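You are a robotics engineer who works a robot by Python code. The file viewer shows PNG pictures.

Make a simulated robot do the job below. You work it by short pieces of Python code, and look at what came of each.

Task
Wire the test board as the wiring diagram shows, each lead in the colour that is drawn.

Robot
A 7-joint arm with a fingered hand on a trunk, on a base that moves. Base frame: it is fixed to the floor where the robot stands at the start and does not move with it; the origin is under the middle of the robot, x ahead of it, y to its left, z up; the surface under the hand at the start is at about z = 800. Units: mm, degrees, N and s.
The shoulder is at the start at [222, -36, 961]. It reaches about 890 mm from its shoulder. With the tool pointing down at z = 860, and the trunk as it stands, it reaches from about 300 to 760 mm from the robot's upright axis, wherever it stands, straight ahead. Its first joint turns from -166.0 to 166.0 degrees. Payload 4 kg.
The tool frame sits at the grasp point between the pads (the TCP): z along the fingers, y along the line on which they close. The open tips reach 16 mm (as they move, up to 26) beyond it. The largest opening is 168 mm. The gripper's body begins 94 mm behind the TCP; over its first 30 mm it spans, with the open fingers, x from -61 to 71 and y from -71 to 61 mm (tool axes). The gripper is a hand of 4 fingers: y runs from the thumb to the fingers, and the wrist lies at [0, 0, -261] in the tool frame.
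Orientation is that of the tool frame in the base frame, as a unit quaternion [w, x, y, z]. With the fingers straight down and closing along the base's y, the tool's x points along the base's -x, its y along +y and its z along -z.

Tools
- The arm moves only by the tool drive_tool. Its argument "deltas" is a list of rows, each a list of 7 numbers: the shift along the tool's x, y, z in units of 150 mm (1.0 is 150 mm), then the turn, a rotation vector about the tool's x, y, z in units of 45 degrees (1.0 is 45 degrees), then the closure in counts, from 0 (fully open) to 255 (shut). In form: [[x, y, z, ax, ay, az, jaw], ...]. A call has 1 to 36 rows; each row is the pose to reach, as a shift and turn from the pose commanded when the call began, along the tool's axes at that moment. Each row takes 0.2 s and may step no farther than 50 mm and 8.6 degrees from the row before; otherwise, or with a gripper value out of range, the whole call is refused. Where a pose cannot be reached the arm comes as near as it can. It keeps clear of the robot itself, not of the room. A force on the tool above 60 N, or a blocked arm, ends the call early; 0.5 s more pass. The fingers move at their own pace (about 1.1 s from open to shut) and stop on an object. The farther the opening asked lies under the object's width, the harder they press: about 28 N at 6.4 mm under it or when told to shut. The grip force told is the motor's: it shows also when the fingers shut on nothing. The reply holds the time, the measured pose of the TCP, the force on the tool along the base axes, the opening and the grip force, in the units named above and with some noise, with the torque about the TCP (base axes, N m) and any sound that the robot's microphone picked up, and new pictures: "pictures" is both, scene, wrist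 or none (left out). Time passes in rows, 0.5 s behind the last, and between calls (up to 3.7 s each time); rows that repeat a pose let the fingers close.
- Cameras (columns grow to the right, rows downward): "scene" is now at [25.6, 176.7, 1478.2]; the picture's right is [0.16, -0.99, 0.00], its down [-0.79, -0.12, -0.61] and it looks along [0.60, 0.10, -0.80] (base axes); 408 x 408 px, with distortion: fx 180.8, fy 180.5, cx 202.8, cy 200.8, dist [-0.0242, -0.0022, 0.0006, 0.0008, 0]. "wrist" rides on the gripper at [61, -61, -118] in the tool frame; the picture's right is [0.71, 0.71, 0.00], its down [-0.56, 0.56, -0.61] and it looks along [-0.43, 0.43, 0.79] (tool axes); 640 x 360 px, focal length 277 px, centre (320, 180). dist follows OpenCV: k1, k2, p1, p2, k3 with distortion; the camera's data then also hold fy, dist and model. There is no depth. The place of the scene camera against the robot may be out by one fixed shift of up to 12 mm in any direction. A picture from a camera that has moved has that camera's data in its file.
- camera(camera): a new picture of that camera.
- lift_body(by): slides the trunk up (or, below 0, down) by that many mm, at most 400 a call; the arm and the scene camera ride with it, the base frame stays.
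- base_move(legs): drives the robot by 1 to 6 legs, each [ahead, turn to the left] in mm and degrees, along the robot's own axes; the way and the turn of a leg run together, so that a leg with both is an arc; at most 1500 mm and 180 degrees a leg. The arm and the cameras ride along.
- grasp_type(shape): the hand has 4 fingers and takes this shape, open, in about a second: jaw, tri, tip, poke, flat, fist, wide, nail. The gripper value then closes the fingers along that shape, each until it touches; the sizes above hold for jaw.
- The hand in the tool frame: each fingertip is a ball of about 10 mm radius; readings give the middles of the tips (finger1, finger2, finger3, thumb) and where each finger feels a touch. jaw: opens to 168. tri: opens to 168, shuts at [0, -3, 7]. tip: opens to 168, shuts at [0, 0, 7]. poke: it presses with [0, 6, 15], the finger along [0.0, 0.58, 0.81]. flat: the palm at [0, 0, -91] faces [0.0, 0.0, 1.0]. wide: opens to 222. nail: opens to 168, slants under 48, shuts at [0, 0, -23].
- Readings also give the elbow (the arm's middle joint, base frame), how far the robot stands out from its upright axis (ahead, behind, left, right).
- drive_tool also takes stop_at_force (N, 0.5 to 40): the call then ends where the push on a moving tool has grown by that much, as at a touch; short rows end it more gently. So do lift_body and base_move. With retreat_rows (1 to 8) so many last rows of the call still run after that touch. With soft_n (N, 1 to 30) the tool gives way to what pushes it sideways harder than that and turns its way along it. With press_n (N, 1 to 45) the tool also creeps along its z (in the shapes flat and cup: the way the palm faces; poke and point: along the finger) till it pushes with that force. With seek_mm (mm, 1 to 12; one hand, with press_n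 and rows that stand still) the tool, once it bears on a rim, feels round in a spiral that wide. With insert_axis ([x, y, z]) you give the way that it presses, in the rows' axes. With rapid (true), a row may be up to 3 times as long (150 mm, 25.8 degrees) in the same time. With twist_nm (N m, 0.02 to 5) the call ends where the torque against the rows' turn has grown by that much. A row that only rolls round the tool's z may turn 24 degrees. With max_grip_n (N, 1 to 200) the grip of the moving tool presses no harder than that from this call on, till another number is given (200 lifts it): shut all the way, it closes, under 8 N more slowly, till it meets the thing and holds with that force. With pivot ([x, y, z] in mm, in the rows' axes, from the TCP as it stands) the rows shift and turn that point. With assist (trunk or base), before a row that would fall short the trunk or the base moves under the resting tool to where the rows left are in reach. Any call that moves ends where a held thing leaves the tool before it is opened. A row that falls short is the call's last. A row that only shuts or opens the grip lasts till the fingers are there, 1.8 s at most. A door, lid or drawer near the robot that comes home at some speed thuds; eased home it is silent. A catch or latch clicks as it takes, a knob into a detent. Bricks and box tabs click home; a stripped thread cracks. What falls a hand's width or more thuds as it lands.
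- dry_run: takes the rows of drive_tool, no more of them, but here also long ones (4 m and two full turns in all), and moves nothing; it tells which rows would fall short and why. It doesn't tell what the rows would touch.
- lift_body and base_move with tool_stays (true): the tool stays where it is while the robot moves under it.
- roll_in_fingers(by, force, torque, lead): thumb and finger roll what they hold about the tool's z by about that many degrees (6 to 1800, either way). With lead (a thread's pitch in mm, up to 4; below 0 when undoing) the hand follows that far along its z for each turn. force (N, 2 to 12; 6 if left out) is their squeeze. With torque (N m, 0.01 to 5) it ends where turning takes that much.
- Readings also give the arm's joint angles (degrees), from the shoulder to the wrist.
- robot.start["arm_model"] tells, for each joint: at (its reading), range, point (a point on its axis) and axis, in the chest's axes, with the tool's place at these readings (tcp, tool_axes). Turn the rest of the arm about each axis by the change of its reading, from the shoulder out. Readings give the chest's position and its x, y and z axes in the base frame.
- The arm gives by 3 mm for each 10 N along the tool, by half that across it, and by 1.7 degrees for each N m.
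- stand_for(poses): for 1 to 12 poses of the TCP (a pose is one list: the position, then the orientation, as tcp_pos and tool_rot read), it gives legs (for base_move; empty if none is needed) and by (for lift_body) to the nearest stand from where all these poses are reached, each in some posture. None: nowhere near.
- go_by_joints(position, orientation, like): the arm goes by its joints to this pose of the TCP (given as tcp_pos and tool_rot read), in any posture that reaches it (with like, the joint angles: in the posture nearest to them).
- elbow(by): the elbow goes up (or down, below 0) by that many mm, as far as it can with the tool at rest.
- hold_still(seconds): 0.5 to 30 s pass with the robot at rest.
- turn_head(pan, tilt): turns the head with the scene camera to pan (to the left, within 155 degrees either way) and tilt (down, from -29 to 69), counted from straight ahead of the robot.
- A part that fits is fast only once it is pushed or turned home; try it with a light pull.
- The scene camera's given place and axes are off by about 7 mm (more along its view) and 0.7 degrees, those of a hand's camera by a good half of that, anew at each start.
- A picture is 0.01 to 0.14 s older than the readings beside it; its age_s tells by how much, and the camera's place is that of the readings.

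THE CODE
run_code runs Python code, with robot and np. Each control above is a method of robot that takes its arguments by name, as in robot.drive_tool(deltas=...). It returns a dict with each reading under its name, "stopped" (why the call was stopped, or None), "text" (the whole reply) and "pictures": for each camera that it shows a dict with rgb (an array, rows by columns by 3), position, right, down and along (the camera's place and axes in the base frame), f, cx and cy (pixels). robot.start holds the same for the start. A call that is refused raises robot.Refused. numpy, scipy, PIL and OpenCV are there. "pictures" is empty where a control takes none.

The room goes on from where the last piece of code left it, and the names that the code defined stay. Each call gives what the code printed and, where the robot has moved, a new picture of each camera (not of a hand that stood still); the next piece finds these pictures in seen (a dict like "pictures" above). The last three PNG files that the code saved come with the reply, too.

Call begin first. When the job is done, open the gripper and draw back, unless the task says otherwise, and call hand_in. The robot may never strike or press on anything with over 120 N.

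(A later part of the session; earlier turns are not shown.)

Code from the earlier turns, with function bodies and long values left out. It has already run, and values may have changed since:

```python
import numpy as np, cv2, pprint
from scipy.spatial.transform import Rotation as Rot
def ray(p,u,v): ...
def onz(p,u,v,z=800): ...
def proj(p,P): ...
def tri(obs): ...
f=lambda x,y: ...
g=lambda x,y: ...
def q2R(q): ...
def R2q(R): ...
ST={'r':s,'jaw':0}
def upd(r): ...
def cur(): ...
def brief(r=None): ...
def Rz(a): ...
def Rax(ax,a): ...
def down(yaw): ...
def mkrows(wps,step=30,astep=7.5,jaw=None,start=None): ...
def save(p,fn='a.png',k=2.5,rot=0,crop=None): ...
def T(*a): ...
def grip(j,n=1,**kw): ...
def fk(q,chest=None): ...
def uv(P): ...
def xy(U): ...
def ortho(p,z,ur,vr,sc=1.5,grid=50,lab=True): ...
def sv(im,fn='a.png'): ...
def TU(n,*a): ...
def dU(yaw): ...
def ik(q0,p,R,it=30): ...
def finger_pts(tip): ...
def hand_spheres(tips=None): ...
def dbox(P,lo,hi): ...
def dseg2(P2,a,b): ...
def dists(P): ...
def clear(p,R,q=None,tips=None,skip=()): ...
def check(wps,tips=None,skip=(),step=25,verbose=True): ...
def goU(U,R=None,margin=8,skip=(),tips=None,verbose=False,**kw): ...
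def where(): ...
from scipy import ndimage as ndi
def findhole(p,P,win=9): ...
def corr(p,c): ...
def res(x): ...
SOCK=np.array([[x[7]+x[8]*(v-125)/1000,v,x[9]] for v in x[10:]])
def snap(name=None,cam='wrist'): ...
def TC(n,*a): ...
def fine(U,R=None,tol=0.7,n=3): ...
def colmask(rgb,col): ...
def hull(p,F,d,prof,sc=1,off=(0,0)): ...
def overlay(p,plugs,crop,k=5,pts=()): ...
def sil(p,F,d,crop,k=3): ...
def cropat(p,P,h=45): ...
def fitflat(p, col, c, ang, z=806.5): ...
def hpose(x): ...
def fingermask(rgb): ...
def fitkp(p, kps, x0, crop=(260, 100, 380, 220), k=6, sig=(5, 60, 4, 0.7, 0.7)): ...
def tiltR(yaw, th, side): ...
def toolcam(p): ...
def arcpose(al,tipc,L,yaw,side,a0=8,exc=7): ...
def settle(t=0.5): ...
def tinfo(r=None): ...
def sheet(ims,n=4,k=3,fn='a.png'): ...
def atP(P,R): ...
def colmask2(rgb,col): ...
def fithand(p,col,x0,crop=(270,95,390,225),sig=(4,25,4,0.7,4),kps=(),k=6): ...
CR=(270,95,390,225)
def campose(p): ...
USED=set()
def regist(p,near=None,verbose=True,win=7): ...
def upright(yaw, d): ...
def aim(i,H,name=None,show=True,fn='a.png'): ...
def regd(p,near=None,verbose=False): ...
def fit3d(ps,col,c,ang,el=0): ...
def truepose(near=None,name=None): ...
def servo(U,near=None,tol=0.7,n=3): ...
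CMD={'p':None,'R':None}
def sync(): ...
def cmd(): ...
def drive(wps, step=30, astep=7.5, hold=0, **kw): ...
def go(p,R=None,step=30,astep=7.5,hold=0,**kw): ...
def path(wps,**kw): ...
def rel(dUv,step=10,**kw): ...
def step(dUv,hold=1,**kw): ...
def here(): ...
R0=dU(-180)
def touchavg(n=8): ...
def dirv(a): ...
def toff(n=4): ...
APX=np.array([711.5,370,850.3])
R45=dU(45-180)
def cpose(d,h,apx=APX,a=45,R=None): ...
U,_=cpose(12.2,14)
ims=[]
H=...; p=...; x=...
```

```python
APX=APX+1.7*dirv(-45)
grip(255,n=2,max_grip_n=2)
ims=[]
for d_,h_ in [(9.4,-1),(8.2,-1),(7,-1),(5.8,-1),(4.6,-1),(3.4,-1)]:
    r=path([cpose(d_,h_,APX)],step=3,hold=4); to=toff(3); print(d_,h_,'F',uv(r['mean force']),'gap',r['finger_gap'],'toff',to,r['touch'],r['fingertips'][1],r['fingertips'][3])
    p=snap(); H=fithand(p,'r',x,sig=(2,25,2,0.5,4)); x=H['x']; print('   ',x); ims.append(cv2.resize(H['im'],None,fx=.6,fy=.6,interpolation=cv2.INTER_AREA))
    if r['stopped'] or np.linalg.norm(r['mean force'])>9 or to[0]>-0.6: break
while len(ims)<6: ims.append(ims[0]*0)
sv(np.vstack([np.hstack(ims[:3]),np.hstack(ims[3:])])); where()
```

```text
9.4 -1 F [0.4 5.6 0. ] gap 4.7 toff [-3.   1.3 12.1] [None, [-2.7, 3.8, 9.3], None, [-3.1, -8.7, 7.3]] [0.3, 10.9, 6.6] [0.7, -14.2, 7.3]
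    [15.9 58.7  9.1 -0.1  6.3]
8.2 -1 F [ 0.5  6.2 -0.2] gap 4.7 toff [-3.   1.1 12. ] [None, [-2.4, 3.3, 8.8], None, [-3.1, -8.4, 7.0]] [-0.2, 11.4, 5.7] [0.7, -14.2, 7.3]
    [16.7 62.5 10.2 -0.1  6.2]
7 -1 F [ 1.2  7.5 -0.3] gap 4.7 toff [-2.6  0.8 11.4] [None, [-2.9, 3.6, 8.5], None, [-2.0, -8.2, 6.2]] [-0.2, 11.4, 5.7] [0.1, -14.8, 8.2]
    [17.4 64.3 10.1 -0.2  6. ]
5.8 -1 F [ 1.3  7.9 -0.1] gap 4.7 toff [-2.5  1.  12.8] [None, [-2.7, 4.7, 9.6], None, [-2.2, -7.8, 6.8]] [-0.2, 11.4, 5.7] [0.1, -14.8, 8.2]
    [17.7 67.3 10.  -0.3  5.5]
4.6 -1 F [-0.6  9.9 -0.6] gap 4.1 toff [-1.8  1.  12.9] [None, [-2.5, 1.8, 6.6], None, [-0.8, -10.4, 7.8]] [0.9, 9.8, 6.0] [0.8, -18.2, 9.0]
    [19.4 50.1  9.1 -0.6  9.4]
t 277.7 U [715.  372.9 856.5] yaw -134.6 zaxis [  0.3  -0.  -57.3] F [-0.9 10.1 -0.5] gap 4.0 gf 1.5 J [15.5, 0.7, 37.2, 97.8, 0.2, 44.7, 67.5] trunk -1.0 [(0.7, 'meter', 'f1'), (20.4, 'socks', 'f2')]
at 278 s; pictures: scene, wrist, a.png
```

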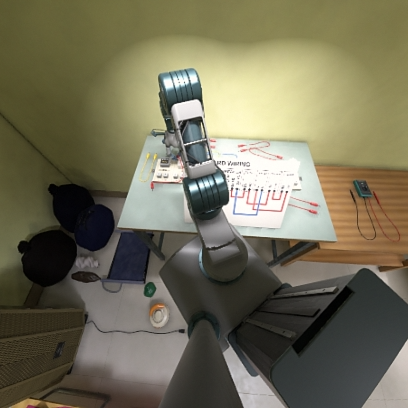

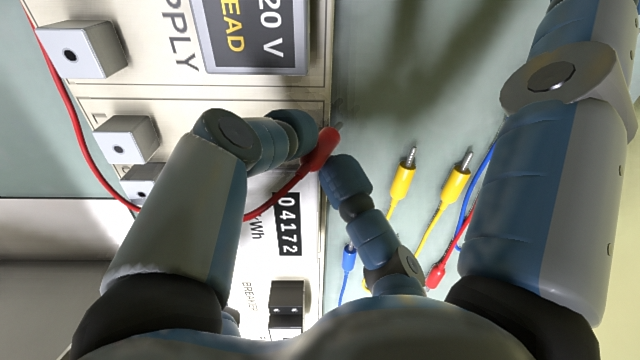

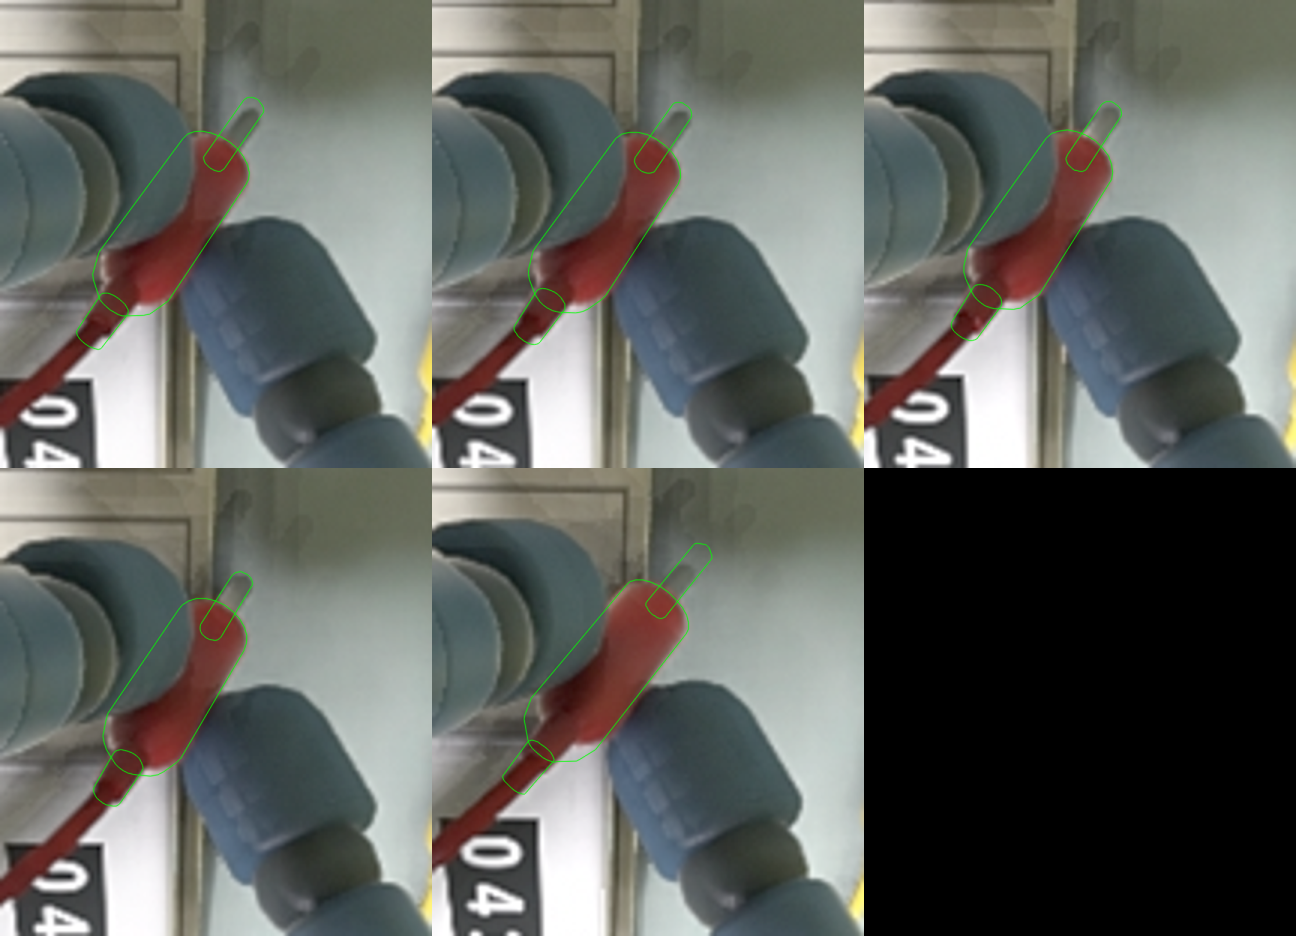

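```python
rel([1,7,1],step=1.5,hold=1); tinfo(); rel([2,3,25],step=5,hold=1); tinfo(); print(toff(6))
p=snap('h11'); H=fithand(p,'r',[17,68,3,0,4],sig=(3,25,5,0.7,4)); print(H['x'],H['tip']); sv(H['im'])
```

```text
gap 5.4 gf 1.7 tips [-0.5, 10.4, 7.4] [0.5, -15.8, 8.1] idle [118.5, 0.4, -8.1] touch [None, [0.8, 3.1, 8.3], None, [-0.1, -8.7, 6.1]] meanF None
  gap 5.3 gf 1.8 tips [-0.3, 12.6, 7.3] [0.5, -15.1, 7.7] idle [118.5, 0.4, -8.1] touch [None, [-0.3, 4.4, 8.1], None, [-0.2, -7.1, 7.8]] meanF None
[-0.2  0.7 11.8]
[18.5 67.5  1.1 -0.2  2.4] [11.   0.5 42.8]
at 283 s; pictures: scene, wrist, a.png
```

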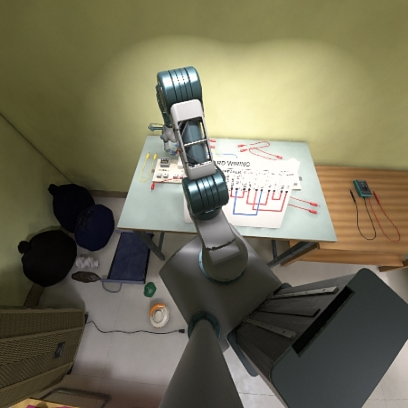

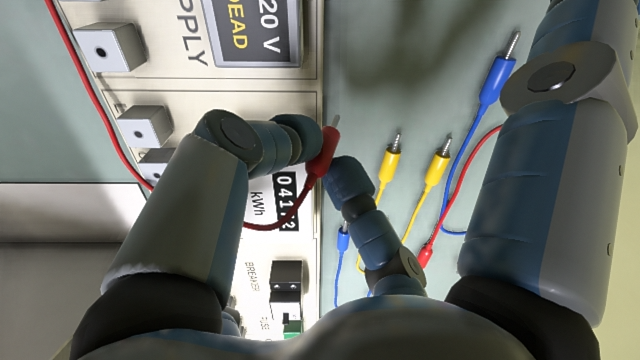

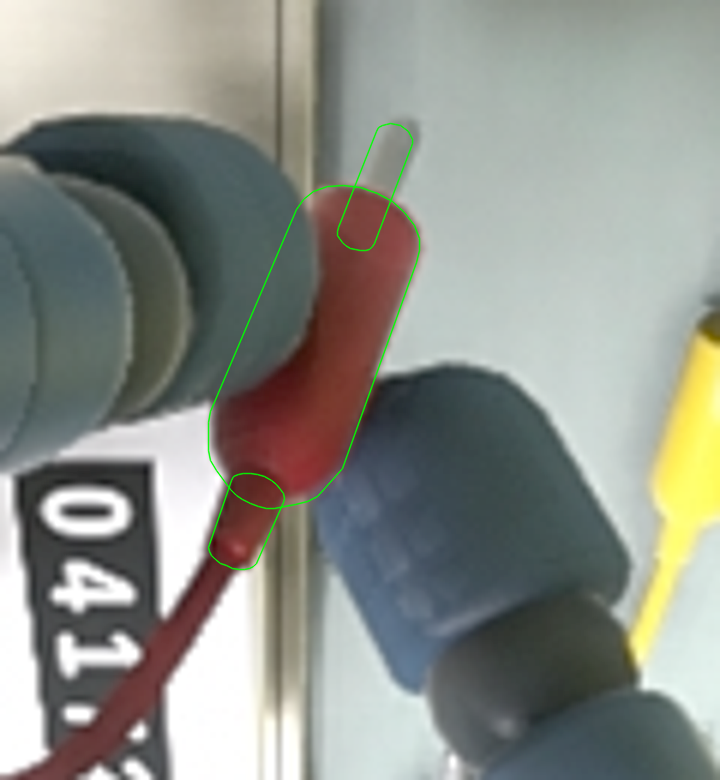

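```python
R90=dU(-90); tipc=H['F']+14*H['d']
T0=np.array([685,418-2-4,835.]); U=T0-uv(R90@tipc)
goU(U+[0,0,22],R90); goU(U,R90,hold=1); where()
ims=[]; x=H['x']
for i in range(9):
    r=step([0,2,0.0 if i<2 else 0.7],hold=3); to=toff(2)
    p=snap(); x0=x.copy(); x0[3]=(r['fingertips'][1][1]+r['fingertips'][3][1])/2; H=fithand(p,'r',x0,sig=(2,25,2,0.5,4)); x=H['x']; print(i,'F',uv(r['mean force']),'toff',to,'x',x,'tip',H['tip']); ims.append(cv2.resize(H['im'],None,fx=.5,fy=.5,interpolation=cv2.INTER_AREA))
    if r['stopped'] or np.linalg.norm(r['mean force'])>5 or x[1]>82: break
while len(ims)<8: ims.append(ims[0]*0)
sv(np.vstack([np.hstack(ims[-8:-4]),np.hstack(ims[-4:])])); where()
```

```text
t 285.7 U [683.3 402.2 875.2] yaw -89.7 zaxis [ -0.2   0.  -57.3] F [ 0.1  0.8 -0.2] gap 5.3 gf 1.7 J [20.1, -11.3, 32.5, 101.2, -0.2, 46.4, 30.1] trunk -1.0 [(19.8, 'supply', 'f3'), (23.1, 'meter', 'f2')]
0 F [ 0.  -0.1  0.1] toff [-0.2  0.5 11.9] x [17.1 72.   1.6 -1.1  1.5] tip [ 8.8 -0.1 41.9]
1 F [ 0.2 -0.4 -0.1] toff [ 0.1  0.9 12.4] x [17.1 75.8  2.4 -1.1  1.7] tip [ 6.5  0.3 42.5]
2 F [ 0.1 -0.2  0.2] toff [-0.   0.5 11.8] x [16.8 78.7  2.5 -1.1  1.9] tip [ 4.6  0.3 42.5]
3 F [ 0.  -0.4 -0.4] toff [-0.3  0.9 11.7] x [16.9 82.3  2.8 -1.2  2.1] tip [ 2.4  0.4 42.9]
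t 291.3 U [684.4 410.7 876.9] yaw -89.8 zaxis [ -0.1  -0.1 -57.3] F [ 0.1 -0.5 -0.2] gap 5.3 gf 1.6 J [19.4, -11.3, 33.0, 100.0, -0.1, 47.2, 30.8] trunk -1.0 [(18.1, 'supply', 'f3'), (25.0, 'meter', 'f2')]
at 291 s; pictures: scene, wrist, a.png
```

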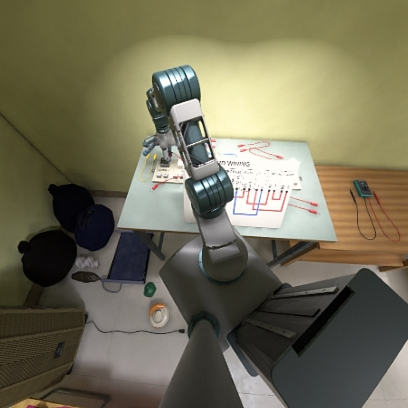

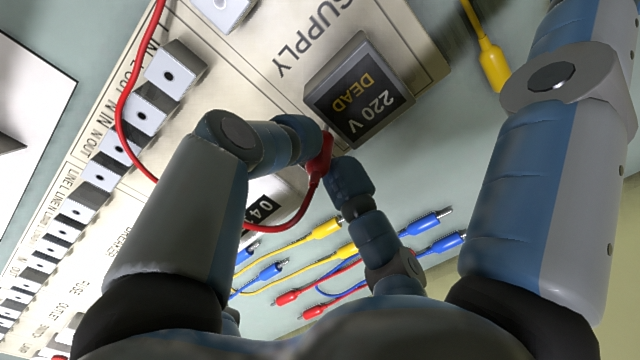

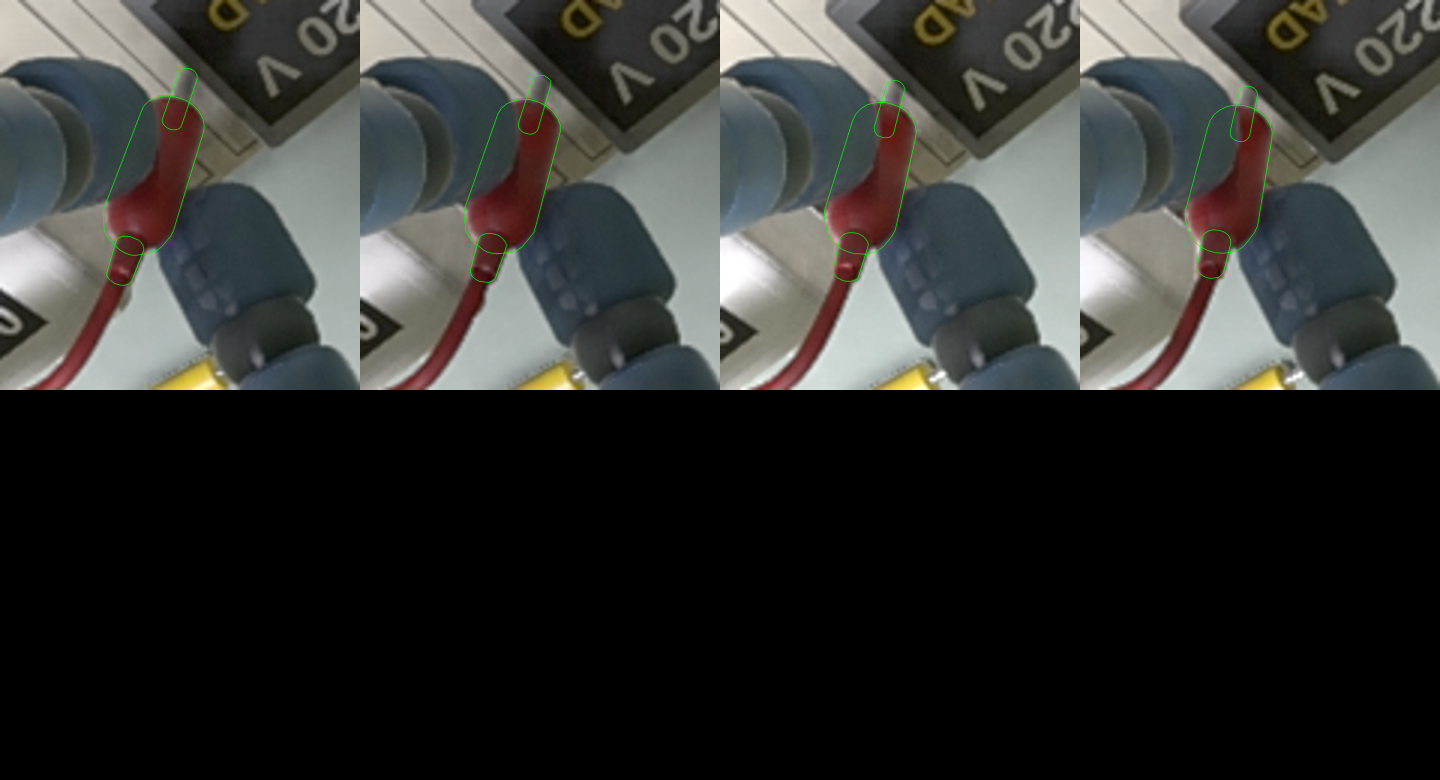

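```python
rel([0,-3,0]); rel([0,0,25],step=8); grip(255,n=8,max_grip_n=10); tinfo()
Ri=upright(-120,H['d']); U=SOCK[2]+[0,0,12]-uv(Ri@H['tip'])
goU(U+[0,0,12],Ri,verbose=True); goU(U,Ri,verbose=True,hold=2); where(); tinfo(); print(toff(3))
r=ST['r']; p=snap(); x0=H['x'].copy(); x0[3]=(r['fingertips'][1][1]+r['fingertips'][3][1])/2; H=fithand(p,'r',x0,sig=(2,10,2,0.5,2)); print(H['x'],H['tip']); sv(H['im'],'b.png')
err=aim(2,H)
```

```text
gap 5.4 gf 10.1 tips [-0.4, 12.0, 5.4] [0.5, -15.1, 7.7] idle [99.3, -0.2, 3.8] touch [None, [0.0, 4.1, 7.4], None, [0.5, -8.2, 7.3]] meanF [0.06, 0.03, -0.09]
check [(39.6, 'supply', 'f0'), (42.2, 'meter', 'f1'), (48.1, 'socks', 'f3')] ikerr 0.0 q [ 14.3  -7.3  20.3 114.2   2.   53.7  60.6]
check [(27.6, 'supply', 'f0'), (37.6, 'socks', 'f3'), (47.4, 'meter', 'f1')] ikerr 0.3 q [ 13.7  -6.5  21.8 114.8   1.9  51.6  60.4]
t 297.2 U [601.8 378.1 896.2] yaw -119.8 zaxis [ -6.6  -5.4 -56.7] F [ 1.  -0.2 -0.3] gap 5.4 gf 9.9 J [13.7, -6.4, 22.1, 114.3, 1.7, 52.0, 60.4] trunk -1.0 [(28.0, 'supply', 'f0'), (38.4, 'socks', 'f3')]
  gap 5.4 gf 9.9 tips [0.0, 9.3, 6.1] [0.3, -16.0, 7.7] idle [96.1, 0.8, 4.8] touch [None, [-0.1, 3.3, 6.7], None, [-0.4, -9.1, 6.7]] meanF [0.09, 0.12, -0.68]
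[-0.2  0.1 12.3]
[12.  57.1  2.8 -3.2  0.5] [14.8 -1.8 33.7]
  holes [(1, [0.0, 1.1]), (5, [-0.0, -0.1])]
  tip - hole [ 4.8 13.1 19.1] plug dir [ 12.1  21.  -51.9]
at 298 s; pictures: scene, wrist, b.png, a.png
```

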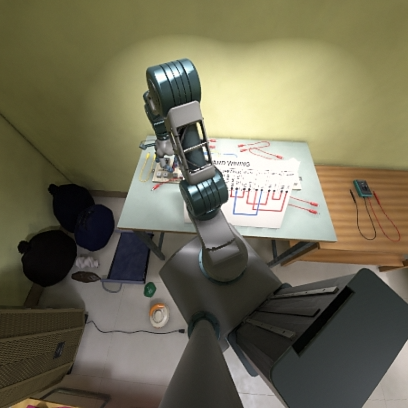

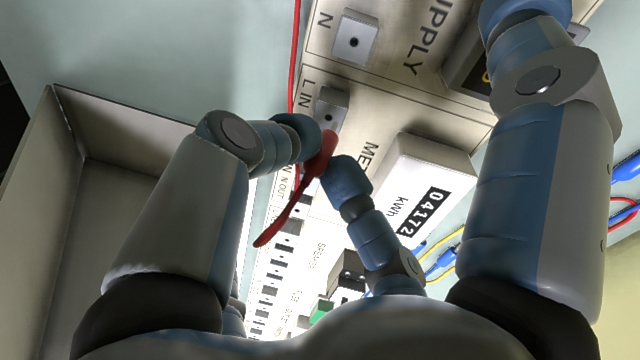

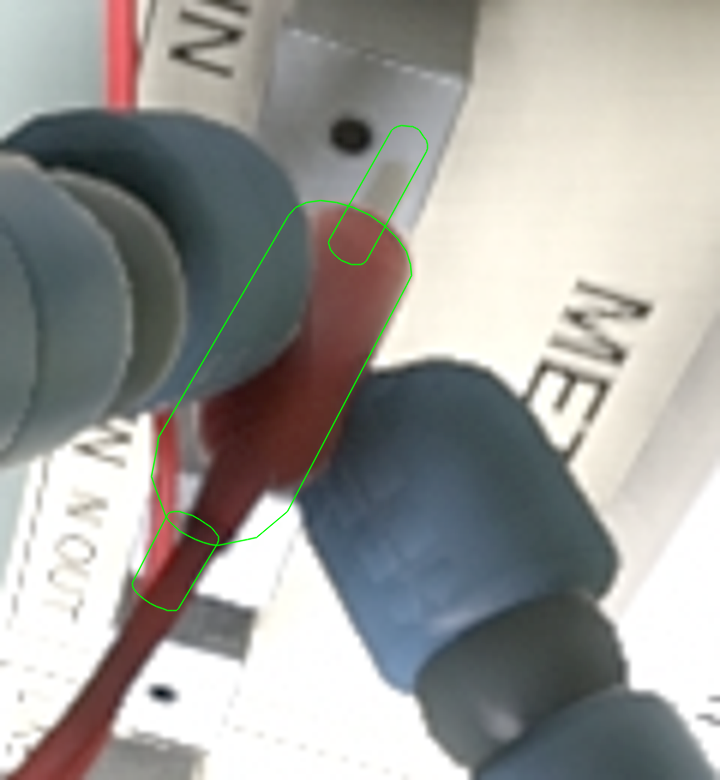

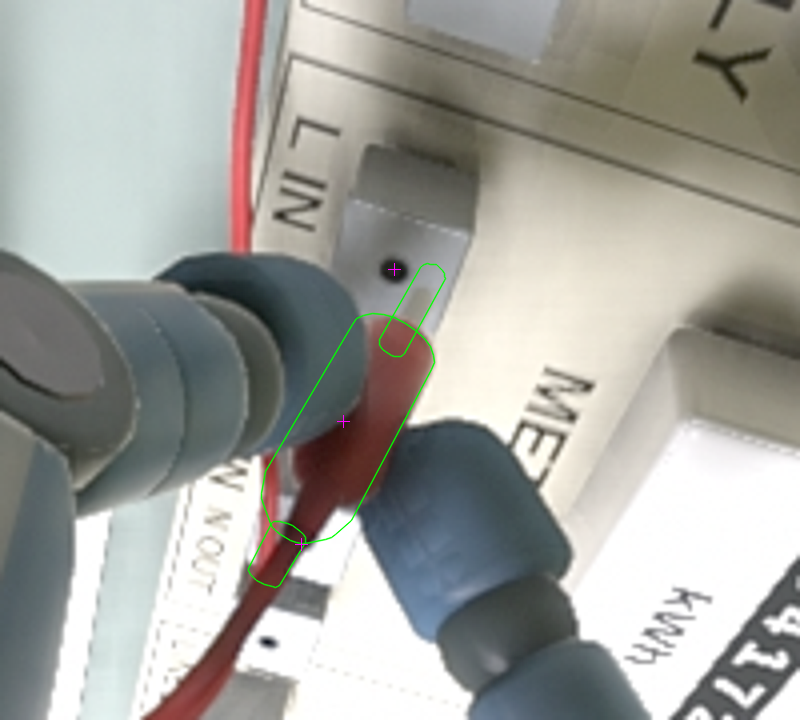

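```python
H=fitkp(p,[(-14.3,386,174),(40,217,528)],[17,80,3,-3.2,0.6],crop=CR,sig=(1.5,30,6,0.7,1.5)); print(H['x'],H['tip'],H['res']); sv(H['im'],'b.png')
print(uv(cmd()[1]@H['d'])*57.3); tinfo(settle())
```

```text
[16.  73.9  7.7 -2.5  0.2] [ 8.5  1.8 40.5] [-0.2 -0.2 -0.1 -0.2 -0.7 -0.2  0.8  1.  -0.2]
[  8.4   4.6 -56.5]
  gap 5.4 gf 10.0 tips [0.0, 9.3, 6.1] [0.3, -16.0, 7.7] idle [96.1, 0.8, 4.8] touch [None, [-0.2, 2.7, 6.8], None, [0.5, -9.1, 7.2]] meanF [-0.22, 0.33, -0.02]
at 299 s; pictures: scene, wrist, b.png
```

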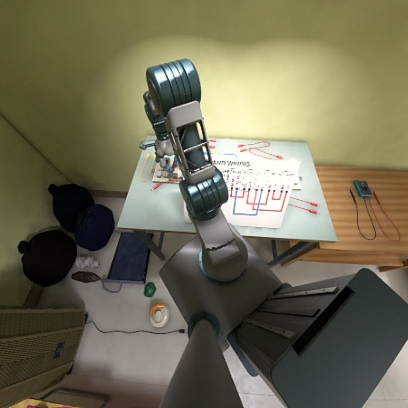

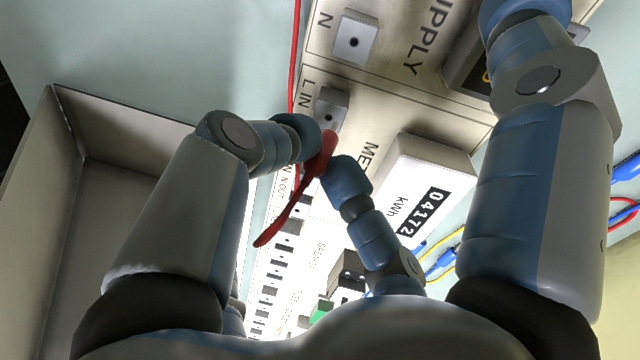

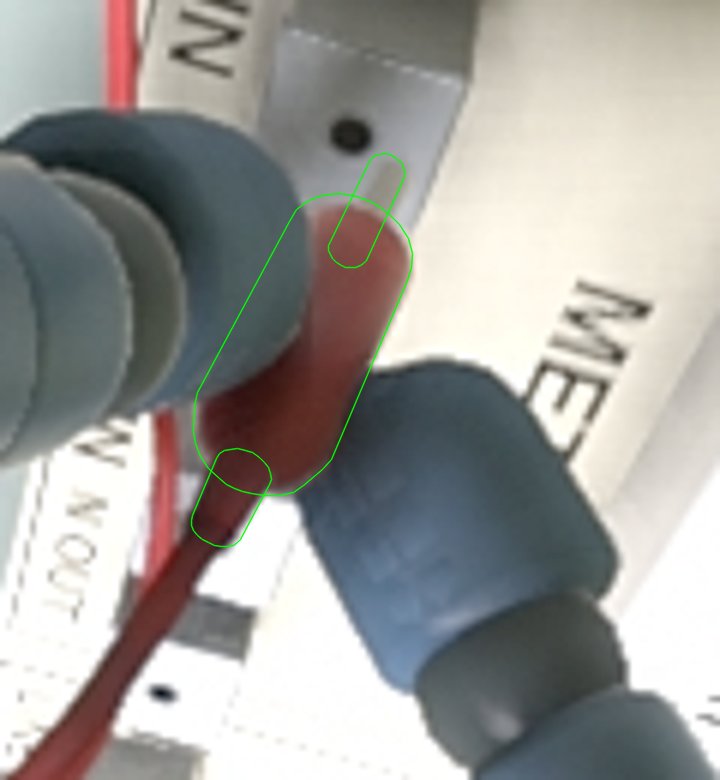

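```python
Ri=upright(-120,H['d']); U=SOCK[2]+[0,0,6]-uv(Ri@H['tip'])
print(clear(xy(U-[0,0,22]),Ri)[:3])
goU(U+[0,0,6],Ri,verbose=True,astep=4); goU(U,Ri,hold=2); err=aim(2,H,fn='a.png'); tinfo()
```

```text
[(2.5, 'supply', 'f0'), (7.8, 'socks', 'f1'), (9.9, 'board', 'f0')]
check [(14.8, 'supply', 'f0'), (32.6, 'socks', 'f0'), (37.9, 'board', 'f0')] ikerr 0.4 q [ 13.6  -5.5  30.7 102.9   2.   64.   59.5]
  holes [(5, [-1.4, -2.1])]
  tip - hole [-0.8 -0.1  6.4] plug dir [ -0.2   0.1 -57.3]
  gap 5.5 gf 10.1 tips [0.0, 9.3, 6.1] [0.3, -16.0, 7.7] idle [96.1, 0.8, 4.8] touch [None, [-0.2, 3.1, 7.3], None, [-0.2, -8.7, 7.2]] meanF [-0.71, 0.52, 0.0]
at 301 s; pictures: scene, wrist, a.png
```

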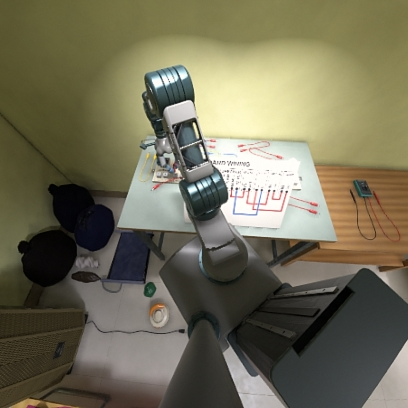

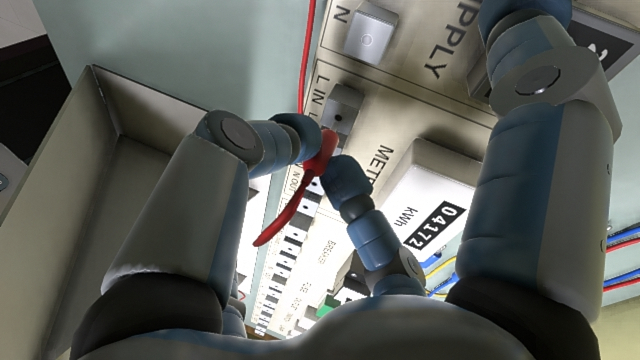

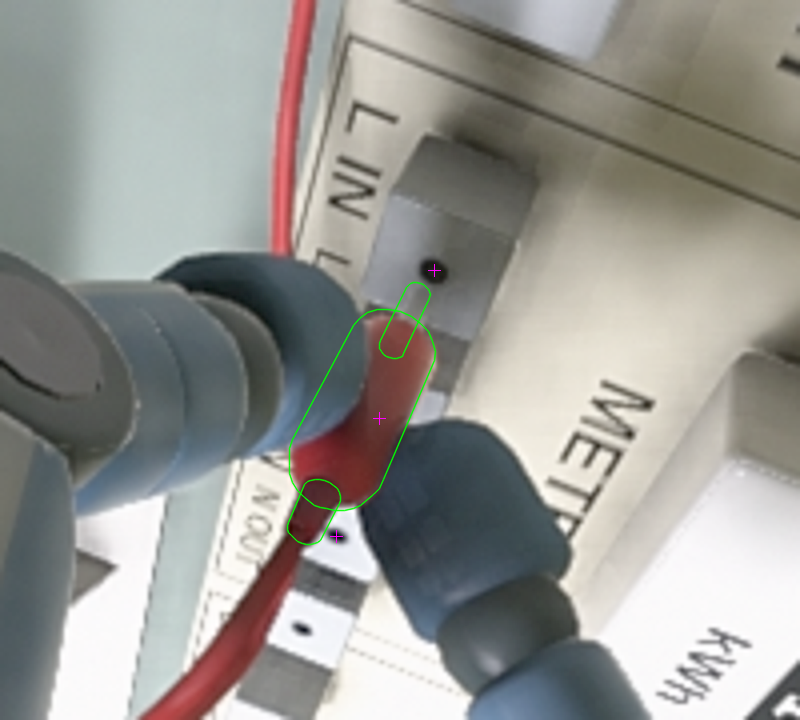

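```python
import inspect
def findhole(p,P,win=9):
    q=proj(p,P)[0]; x,y=int(q[0]),int(q[1])
    if x<win+12 or y<win+6 or x>640-win-12 or y>360-win-12: return None
    G=p['rgb'].astype(float).mean(2); dist=(P-p['position'])@p['along']; rp=2.4*p['f']/dist
    dog=ndi.gaussian_filter(G,rp*0.7)-ndi.gaussian_filter(G,rp*1.3); best=None
    for yy in range(y-win,y+win+1):
        for xx in range(x-win,x+win+1):
            if yy<2*rp+1 or yy>358-2*rp: continue
            if dog[yy,xx]<-3 and dog[yy,xx]==dog[yy-1:yy+2,xx-1:xx+2].min():
                a=np.linspace(0,6.28,16,endpoint=False); ring=ndi.map_coordinates(G,[yy+1.8*rp*np.sin(a),xx+1.8*rp*np.cos(a)],order=1)
                bg=np.median(ring); sc=np.percentile(ring,12)-G[yy,xx]
                if bg>50 and sc>0.25*bg and ring.std()<0.25*bg and (best is None or sc>best[0]): best=(sc,xx,yy,bg)
    if best is None: return None
    _,xx,yy,bg=best; k=int(np.ceil(rp*1.6)); Y,X=np.mgrid[yy-k:yy+k+1,xx-k:xx+k+1]
    w=np.clip(bg-G[yy-k:yy+k+1,xx-k:xx+k+1]-0.3*(bg-G[yy,xx]),0,None)*((X-xx)**2+(Y-yy)**2<=(rp*1.5)**2)
    return np.array([(w*X).sum()/w.sum()+.5,(w*Y).sum()/w.sum()+.5])
def regist(p,near=None,verbose=True,win=8):
    offs=[]
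    for i in range(18):
        if i in USED or (near is not None and abs(SOCK[i,1]-SOCK[near,1])>125): continue
        if (xy(SOCK[i])-p['position'])@p['along']<60: continue
        h=findhole(p,xy(SOCK[i]),win)
        if h is not None: offs.append((i,SOCK[i]-uv(onz(p,*h,SOCK[i,2]))))
    if verbose: print('  holes',[(i,o[:2].round(1).tolist()) for i,o in offs])
    if not offs: return None
    own=[o for i,o in offs if i==near]
    return own[0] if own else np.median([o for _,o in offs],0)
err=aim(2,H); step([-err[0],-err[1],0]); err=aim(2,H,fn='a.png'); z0=here()[0][2]
r=rel([0,0,-16],step=0.7,stop_at_force=3); print('went',z0-uv(cur()[0])[2],uv(r['force'])); tinfo()
err=aim(2,H,fn='b.png')
```

```text
holes [(5, [-1.5, -2.1])]
  tip - hole [-0.9 -0.1  6.4] plug dir [ -0.2   0.1 -57.3]
  holes [(5, [-1.4, -2.1])]
  tip - hole [-0.8 -0.1  6.4] plug dir [ -0.2   0.1 -57.3]
STOPPED stopped in row 21: the force on the tool changed by as much as was ask
went 11.600609218219006 [ 0.1 -0.9  0.7]
  gap 5.7 gf 10.2 tips [-0.4, 9.6, 5.2] [0.3, -16.0, 7.7] idle [96.1, 0.8, 4.8] touch [None, [-0.5, 3.1, 6.8], None, [0.1, -9.1, 6.9]] meanF None
  holes [(4, [-0.4, -1.7]), (5, [-0.3, -1.5])]
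  tip - hole [-0.5  1.2 -5.1] plug dir [ -0.1   0.  -57.3]
at 306 s; pictures: scene, wrist, a.png, b.png
```

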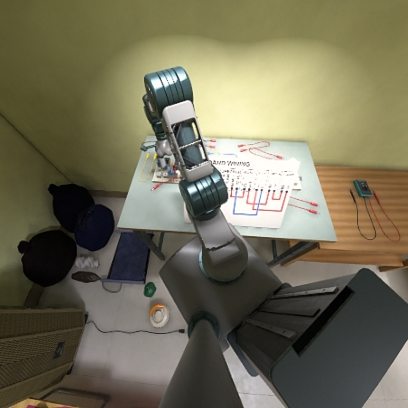

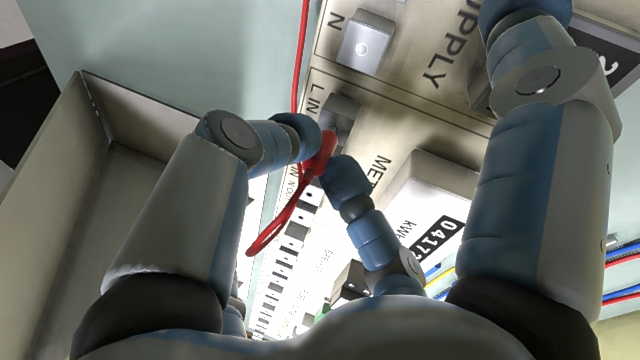

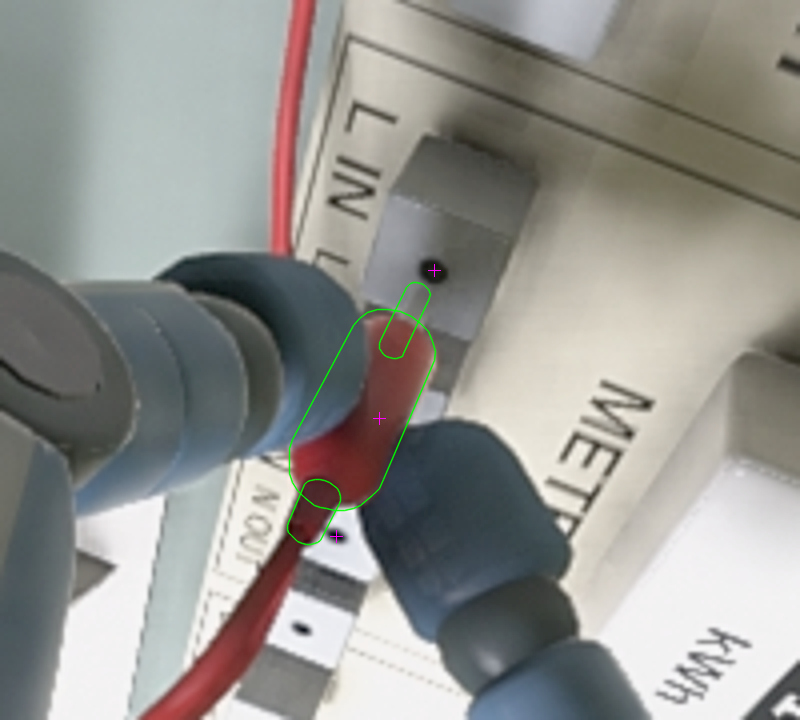

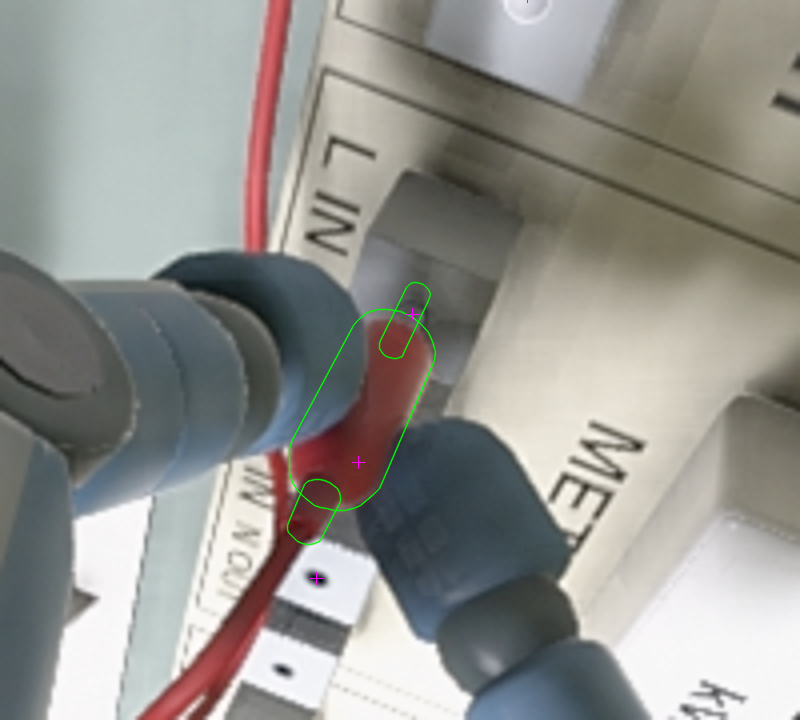

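```python
grip(255,n=4,max_grip_n=20); tinfo()
ims=[]
for i in range(10):
    r=step([0,0,-2],hold=3); print(i,'cmd',here()[0],'meas',uv(cur()[0]),'F',uv(r['mean force']),'touch',r.get('touch'),[l for l in r['text'].split('\n') if 'sound' in l or 'click' in l])
    ims.append(snap()['rgb'][100:210,265:385])
    if r['stopped'] or r['mean force'][2]>15: break
sheet(ims,n=5,k=2.6)
```

```text
gap 6.4 gf 19.3 tips [0.8, 9.3, 4.7] [-0.5, -14.9, 7.9] idle [97.8, 0.3, 4.8] touch [None, [-0.4, 2.6, 6.1], None, [0.7, -9.0, 7.1]] meanF [0.12, -0.3, -0.38]
0 cmd [603.9 375.9 874.3] meas [603.  376.9 875.4] F [-0.2 -0.4  2.1] touch [None, [-0.5, 3.1, 5.9], None, [-0.9, -9.7, 7.3]] []
1 cmd [603.9 375.9 872.3] meas [605.8 375.6 872.1] F [-0.1  0.5  3. ] touch [None, [0.2, 2.0, 6.0], None, [-0.5, -10.2, 7.2]] []
2 cmd [603.9 375.9 870.3] meas [603.8 374.8 870.8] F [0.  0.2 2.5] touch [None, [0.0, 2.3, 7.1], None, [0.7, -10.6, 6.5]] []
3 cmd [603.9 375.9 868.3] meas [603.8 376.1 869.1] F [-0.1  0.2  4.1] touch [None, [-0.1, 2.7, 6.2], None, [-0.2, -10.2, 7.0]] []
4 cmd [603.9 375.9 866.3] meas [603.9 375.6 869. ] F [0.  0.  6.7] touch [None, [-0.1, 2.2, 5.4], None, [0.4, -10.4, 6.1]] []
5 cmd [604.1 376.3 868.9] meas [604.1 376.3 868.9] F [0.3 0.1 8.9] touch [None, [-0.1, 2.2, 6.0], None, [0.1, -9.1, 7.2]] []
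6 cmd [604.1 376.3 866.9] meas [604.3 376.5 867.1] F [ 0.1 -0.2 11.2] touch [None, [0.2, 1.0, 5.1], None, [0.0, -10.1, 7.2]] []
7 cmd [604.1 376.3 864.9] meas [603.6 376.1 863.3] F [ 0.5 -0.3  8.2] touch [None, [-0.2, 2.0, 6.0], None, [0.2, -10.2, 6.2]] []
8 cmd [604.1 376.3 862.9] meas [603.9 375.8 863. ] F [-0.4  1.  12.9] touch [None, [0.3, 3.0, 6.4], None, [0.1, -9.4, 6.9]] []
9 cmd [604.1 376.3 860.9] meas [604.8 375.6 862. ] F [-0.5 -0.4 18.4] touch [None, [-0.3, 2.9, 5.8], None, [0.8, -8.5, 5.6]] []
at 316 s; pictures: scene, wrist, a.png
```

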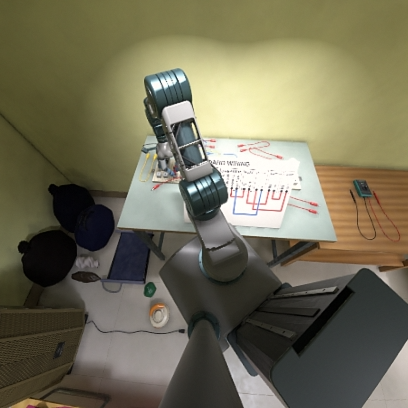

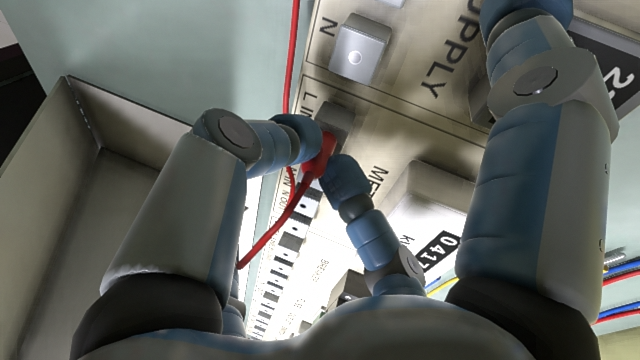

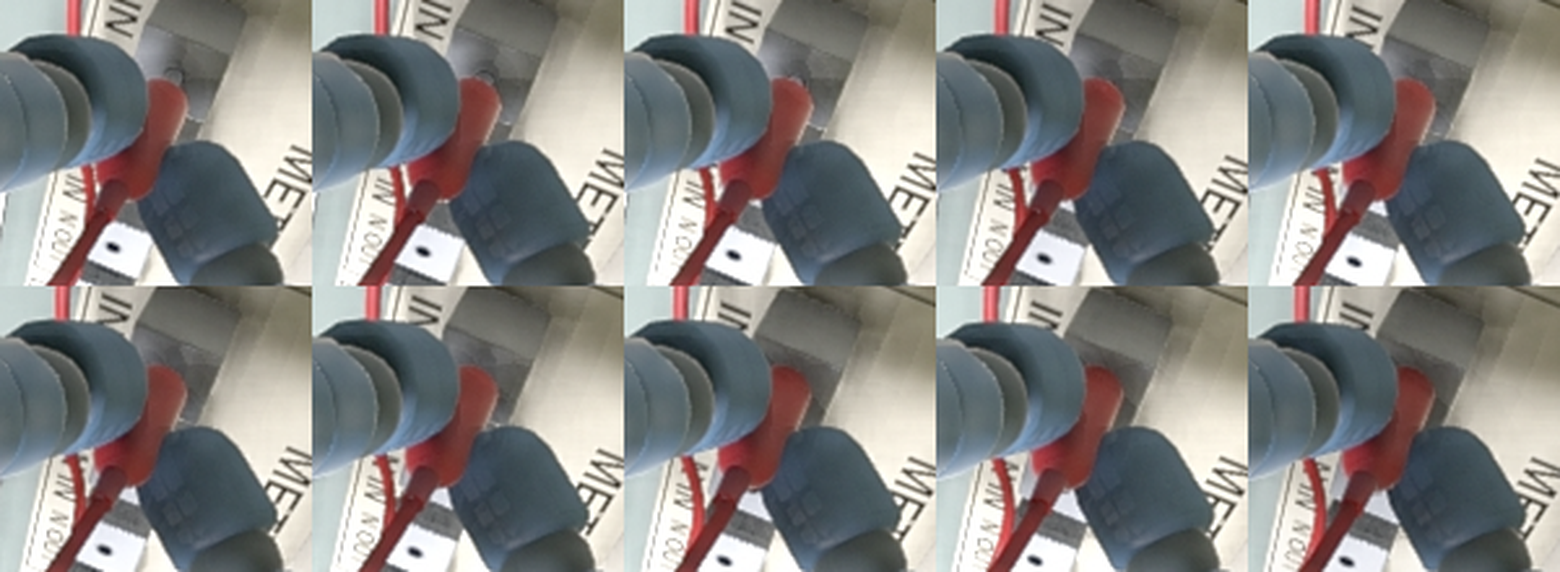

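```python
CMD['p']=CMD['p']+np.array([0,0,-4.6])
def cmd():
    p,R=cur()
    if CMD['p'] is None or np.linalg.norm(CMD['p']-p)>4.5+0.4*np.linalg.norm(ST['r']['force']) or np.degrees(np.linalg.norm(Rot.from_matrix(R.T@CMD['R']).as_rotvec()))>2.0: print('resync'); sync()
    return CMD['p'],CMD['R']
for dz in (3,3,1.5,1.5,1.5):
    r=step([0,0,dz],hold=4); print('cmd',here()[0],'meas',uv(cur()[0]),'F',uv(r['mean force']))
    if r['mean force'][2]<-2.5: break
for i in range(6):
    r=step([0,0,-2.5],hold=2); print('cmd',here()[0],'meas',uv(cur()[0]),'F',uv(r['mean force']))
    if r['mean force'][2]>14: break
step([0,0,0.3*r['mean force'][2]],hold=2); print(ST['r']['mean force'])
grip(222,n=3); tinfo(); rel([0,0,30],step=6,hold=1); where(); USED.add(2)
p=snap('i1'); save(p,'a.png',k=4,crop=(200,40,460,260))
```

```text
cmd [604.1 376.3 859.3] meas [604.8 375.7 862.4] F [-0.5 -0.5 11.2]
cmd [604.1 376.3 862.3] meas [605.5 376.  862.3] F [-0.3  1.3  2.8]
cmd [604.1 376.3 863.8] meas [605.5 376.2 862.5] F [-0.4  0.5  0.6]
cmd [604.1 376.3 865.3] meas [604.4 375.1 865.2] F [-0.2  1.1 -2.5]
cmd [604.1 376.3 866.8] meas [604.5 375.1 865.4] F [-0.1  0.3 -5.3]
cmd [604.1 376.3 864.3] meas [604.5 375.2 865.1] F [-0.2  0.  -1.1]
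cmd [604.1 376.3 861.8] meas [604.3 375.6 864.2] F [-0.4  0.3  4.7]
cmd [604.1 376.3 859.3] meas [604.3 375.4 863.8] F [-0.3  0.6  9.9]
cmd [604.1 376.3 856.8] meas [603.6 376.4 864.1] F [ 0.5 -0.4 15.3]
[0.68, 1.09, 5.9]
  gap 21.1 gf 0.1 tips [0.2, 20.8, 7.2] [-0.4, -21.7, 7.0] idle [124.6, 0.0, -12.4] touch None meanF [-0.78, -0.02, 0.26]
t 328.9 U [603.2 375.7 892.2] yaw -118.6 zaxis [-14.5  -9.8 -54.6] F [ 0.6  0.2 -0.2] gap 21.1 gf 0.0 J [12.9, -4.8, 31.0, 102.9, 2.0, 63.9, 59.1] trunk -1.0 [(23.7, 'supply', 'f0'), (32.3, 'socks', 'f1')]
at 329 s; pictures: scene, wrist, a.png
```

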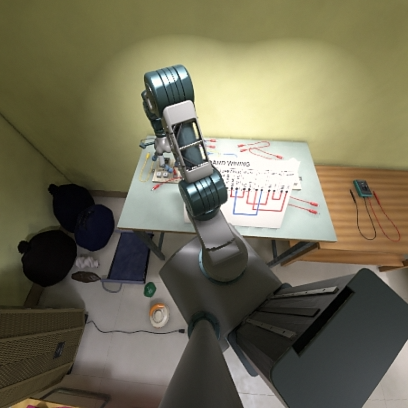

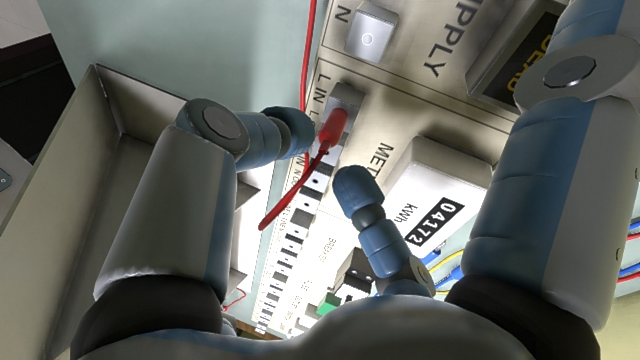

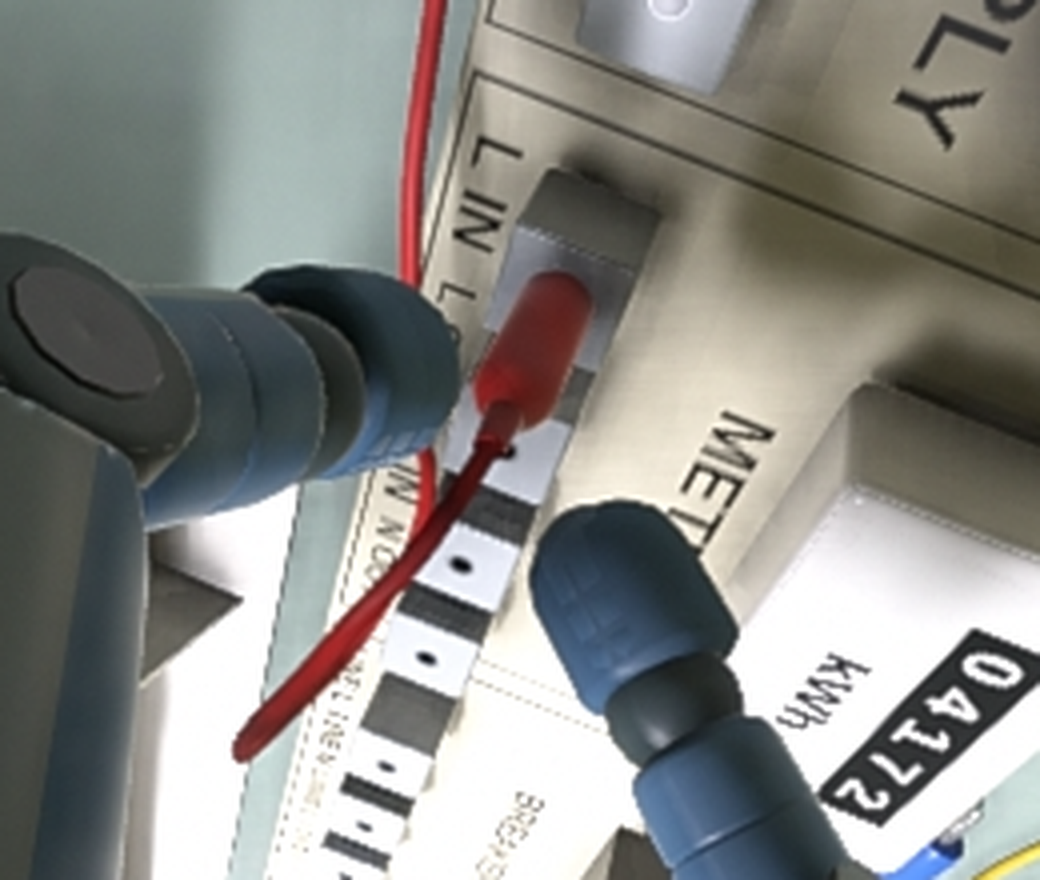

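```python
rel([15,15,50],step=15); grip(100,max_grip_n=200)
goU([600,490,950],-90); goU([560,500,900],-60,hold=1); p=regd(snap('e10'),1,True)
save(p,'a.png',k=2); sv(ortho(p,806.5,(440,780),(330,600),2.6,20),'b.png')
goU([600,490,900],-130,hold=1); p=regd(snap('i2'),2,True)
sv(overlay(p,[(xy(SOCK[2]),np.array([0,0,-1.]))],cropat(p,xy(SOCK[2]+[0,0,15]),50),k=6),'c.png')
```

```text
holes [(0, [0.3, 0.5]), (1, [0.3, 1.1])]
  holes [(0, [0.5, -0.9]), (1, [0.4, -0.3])]
at 337 s; pictures: scene, wrist, a.png, b.png, c.png
```

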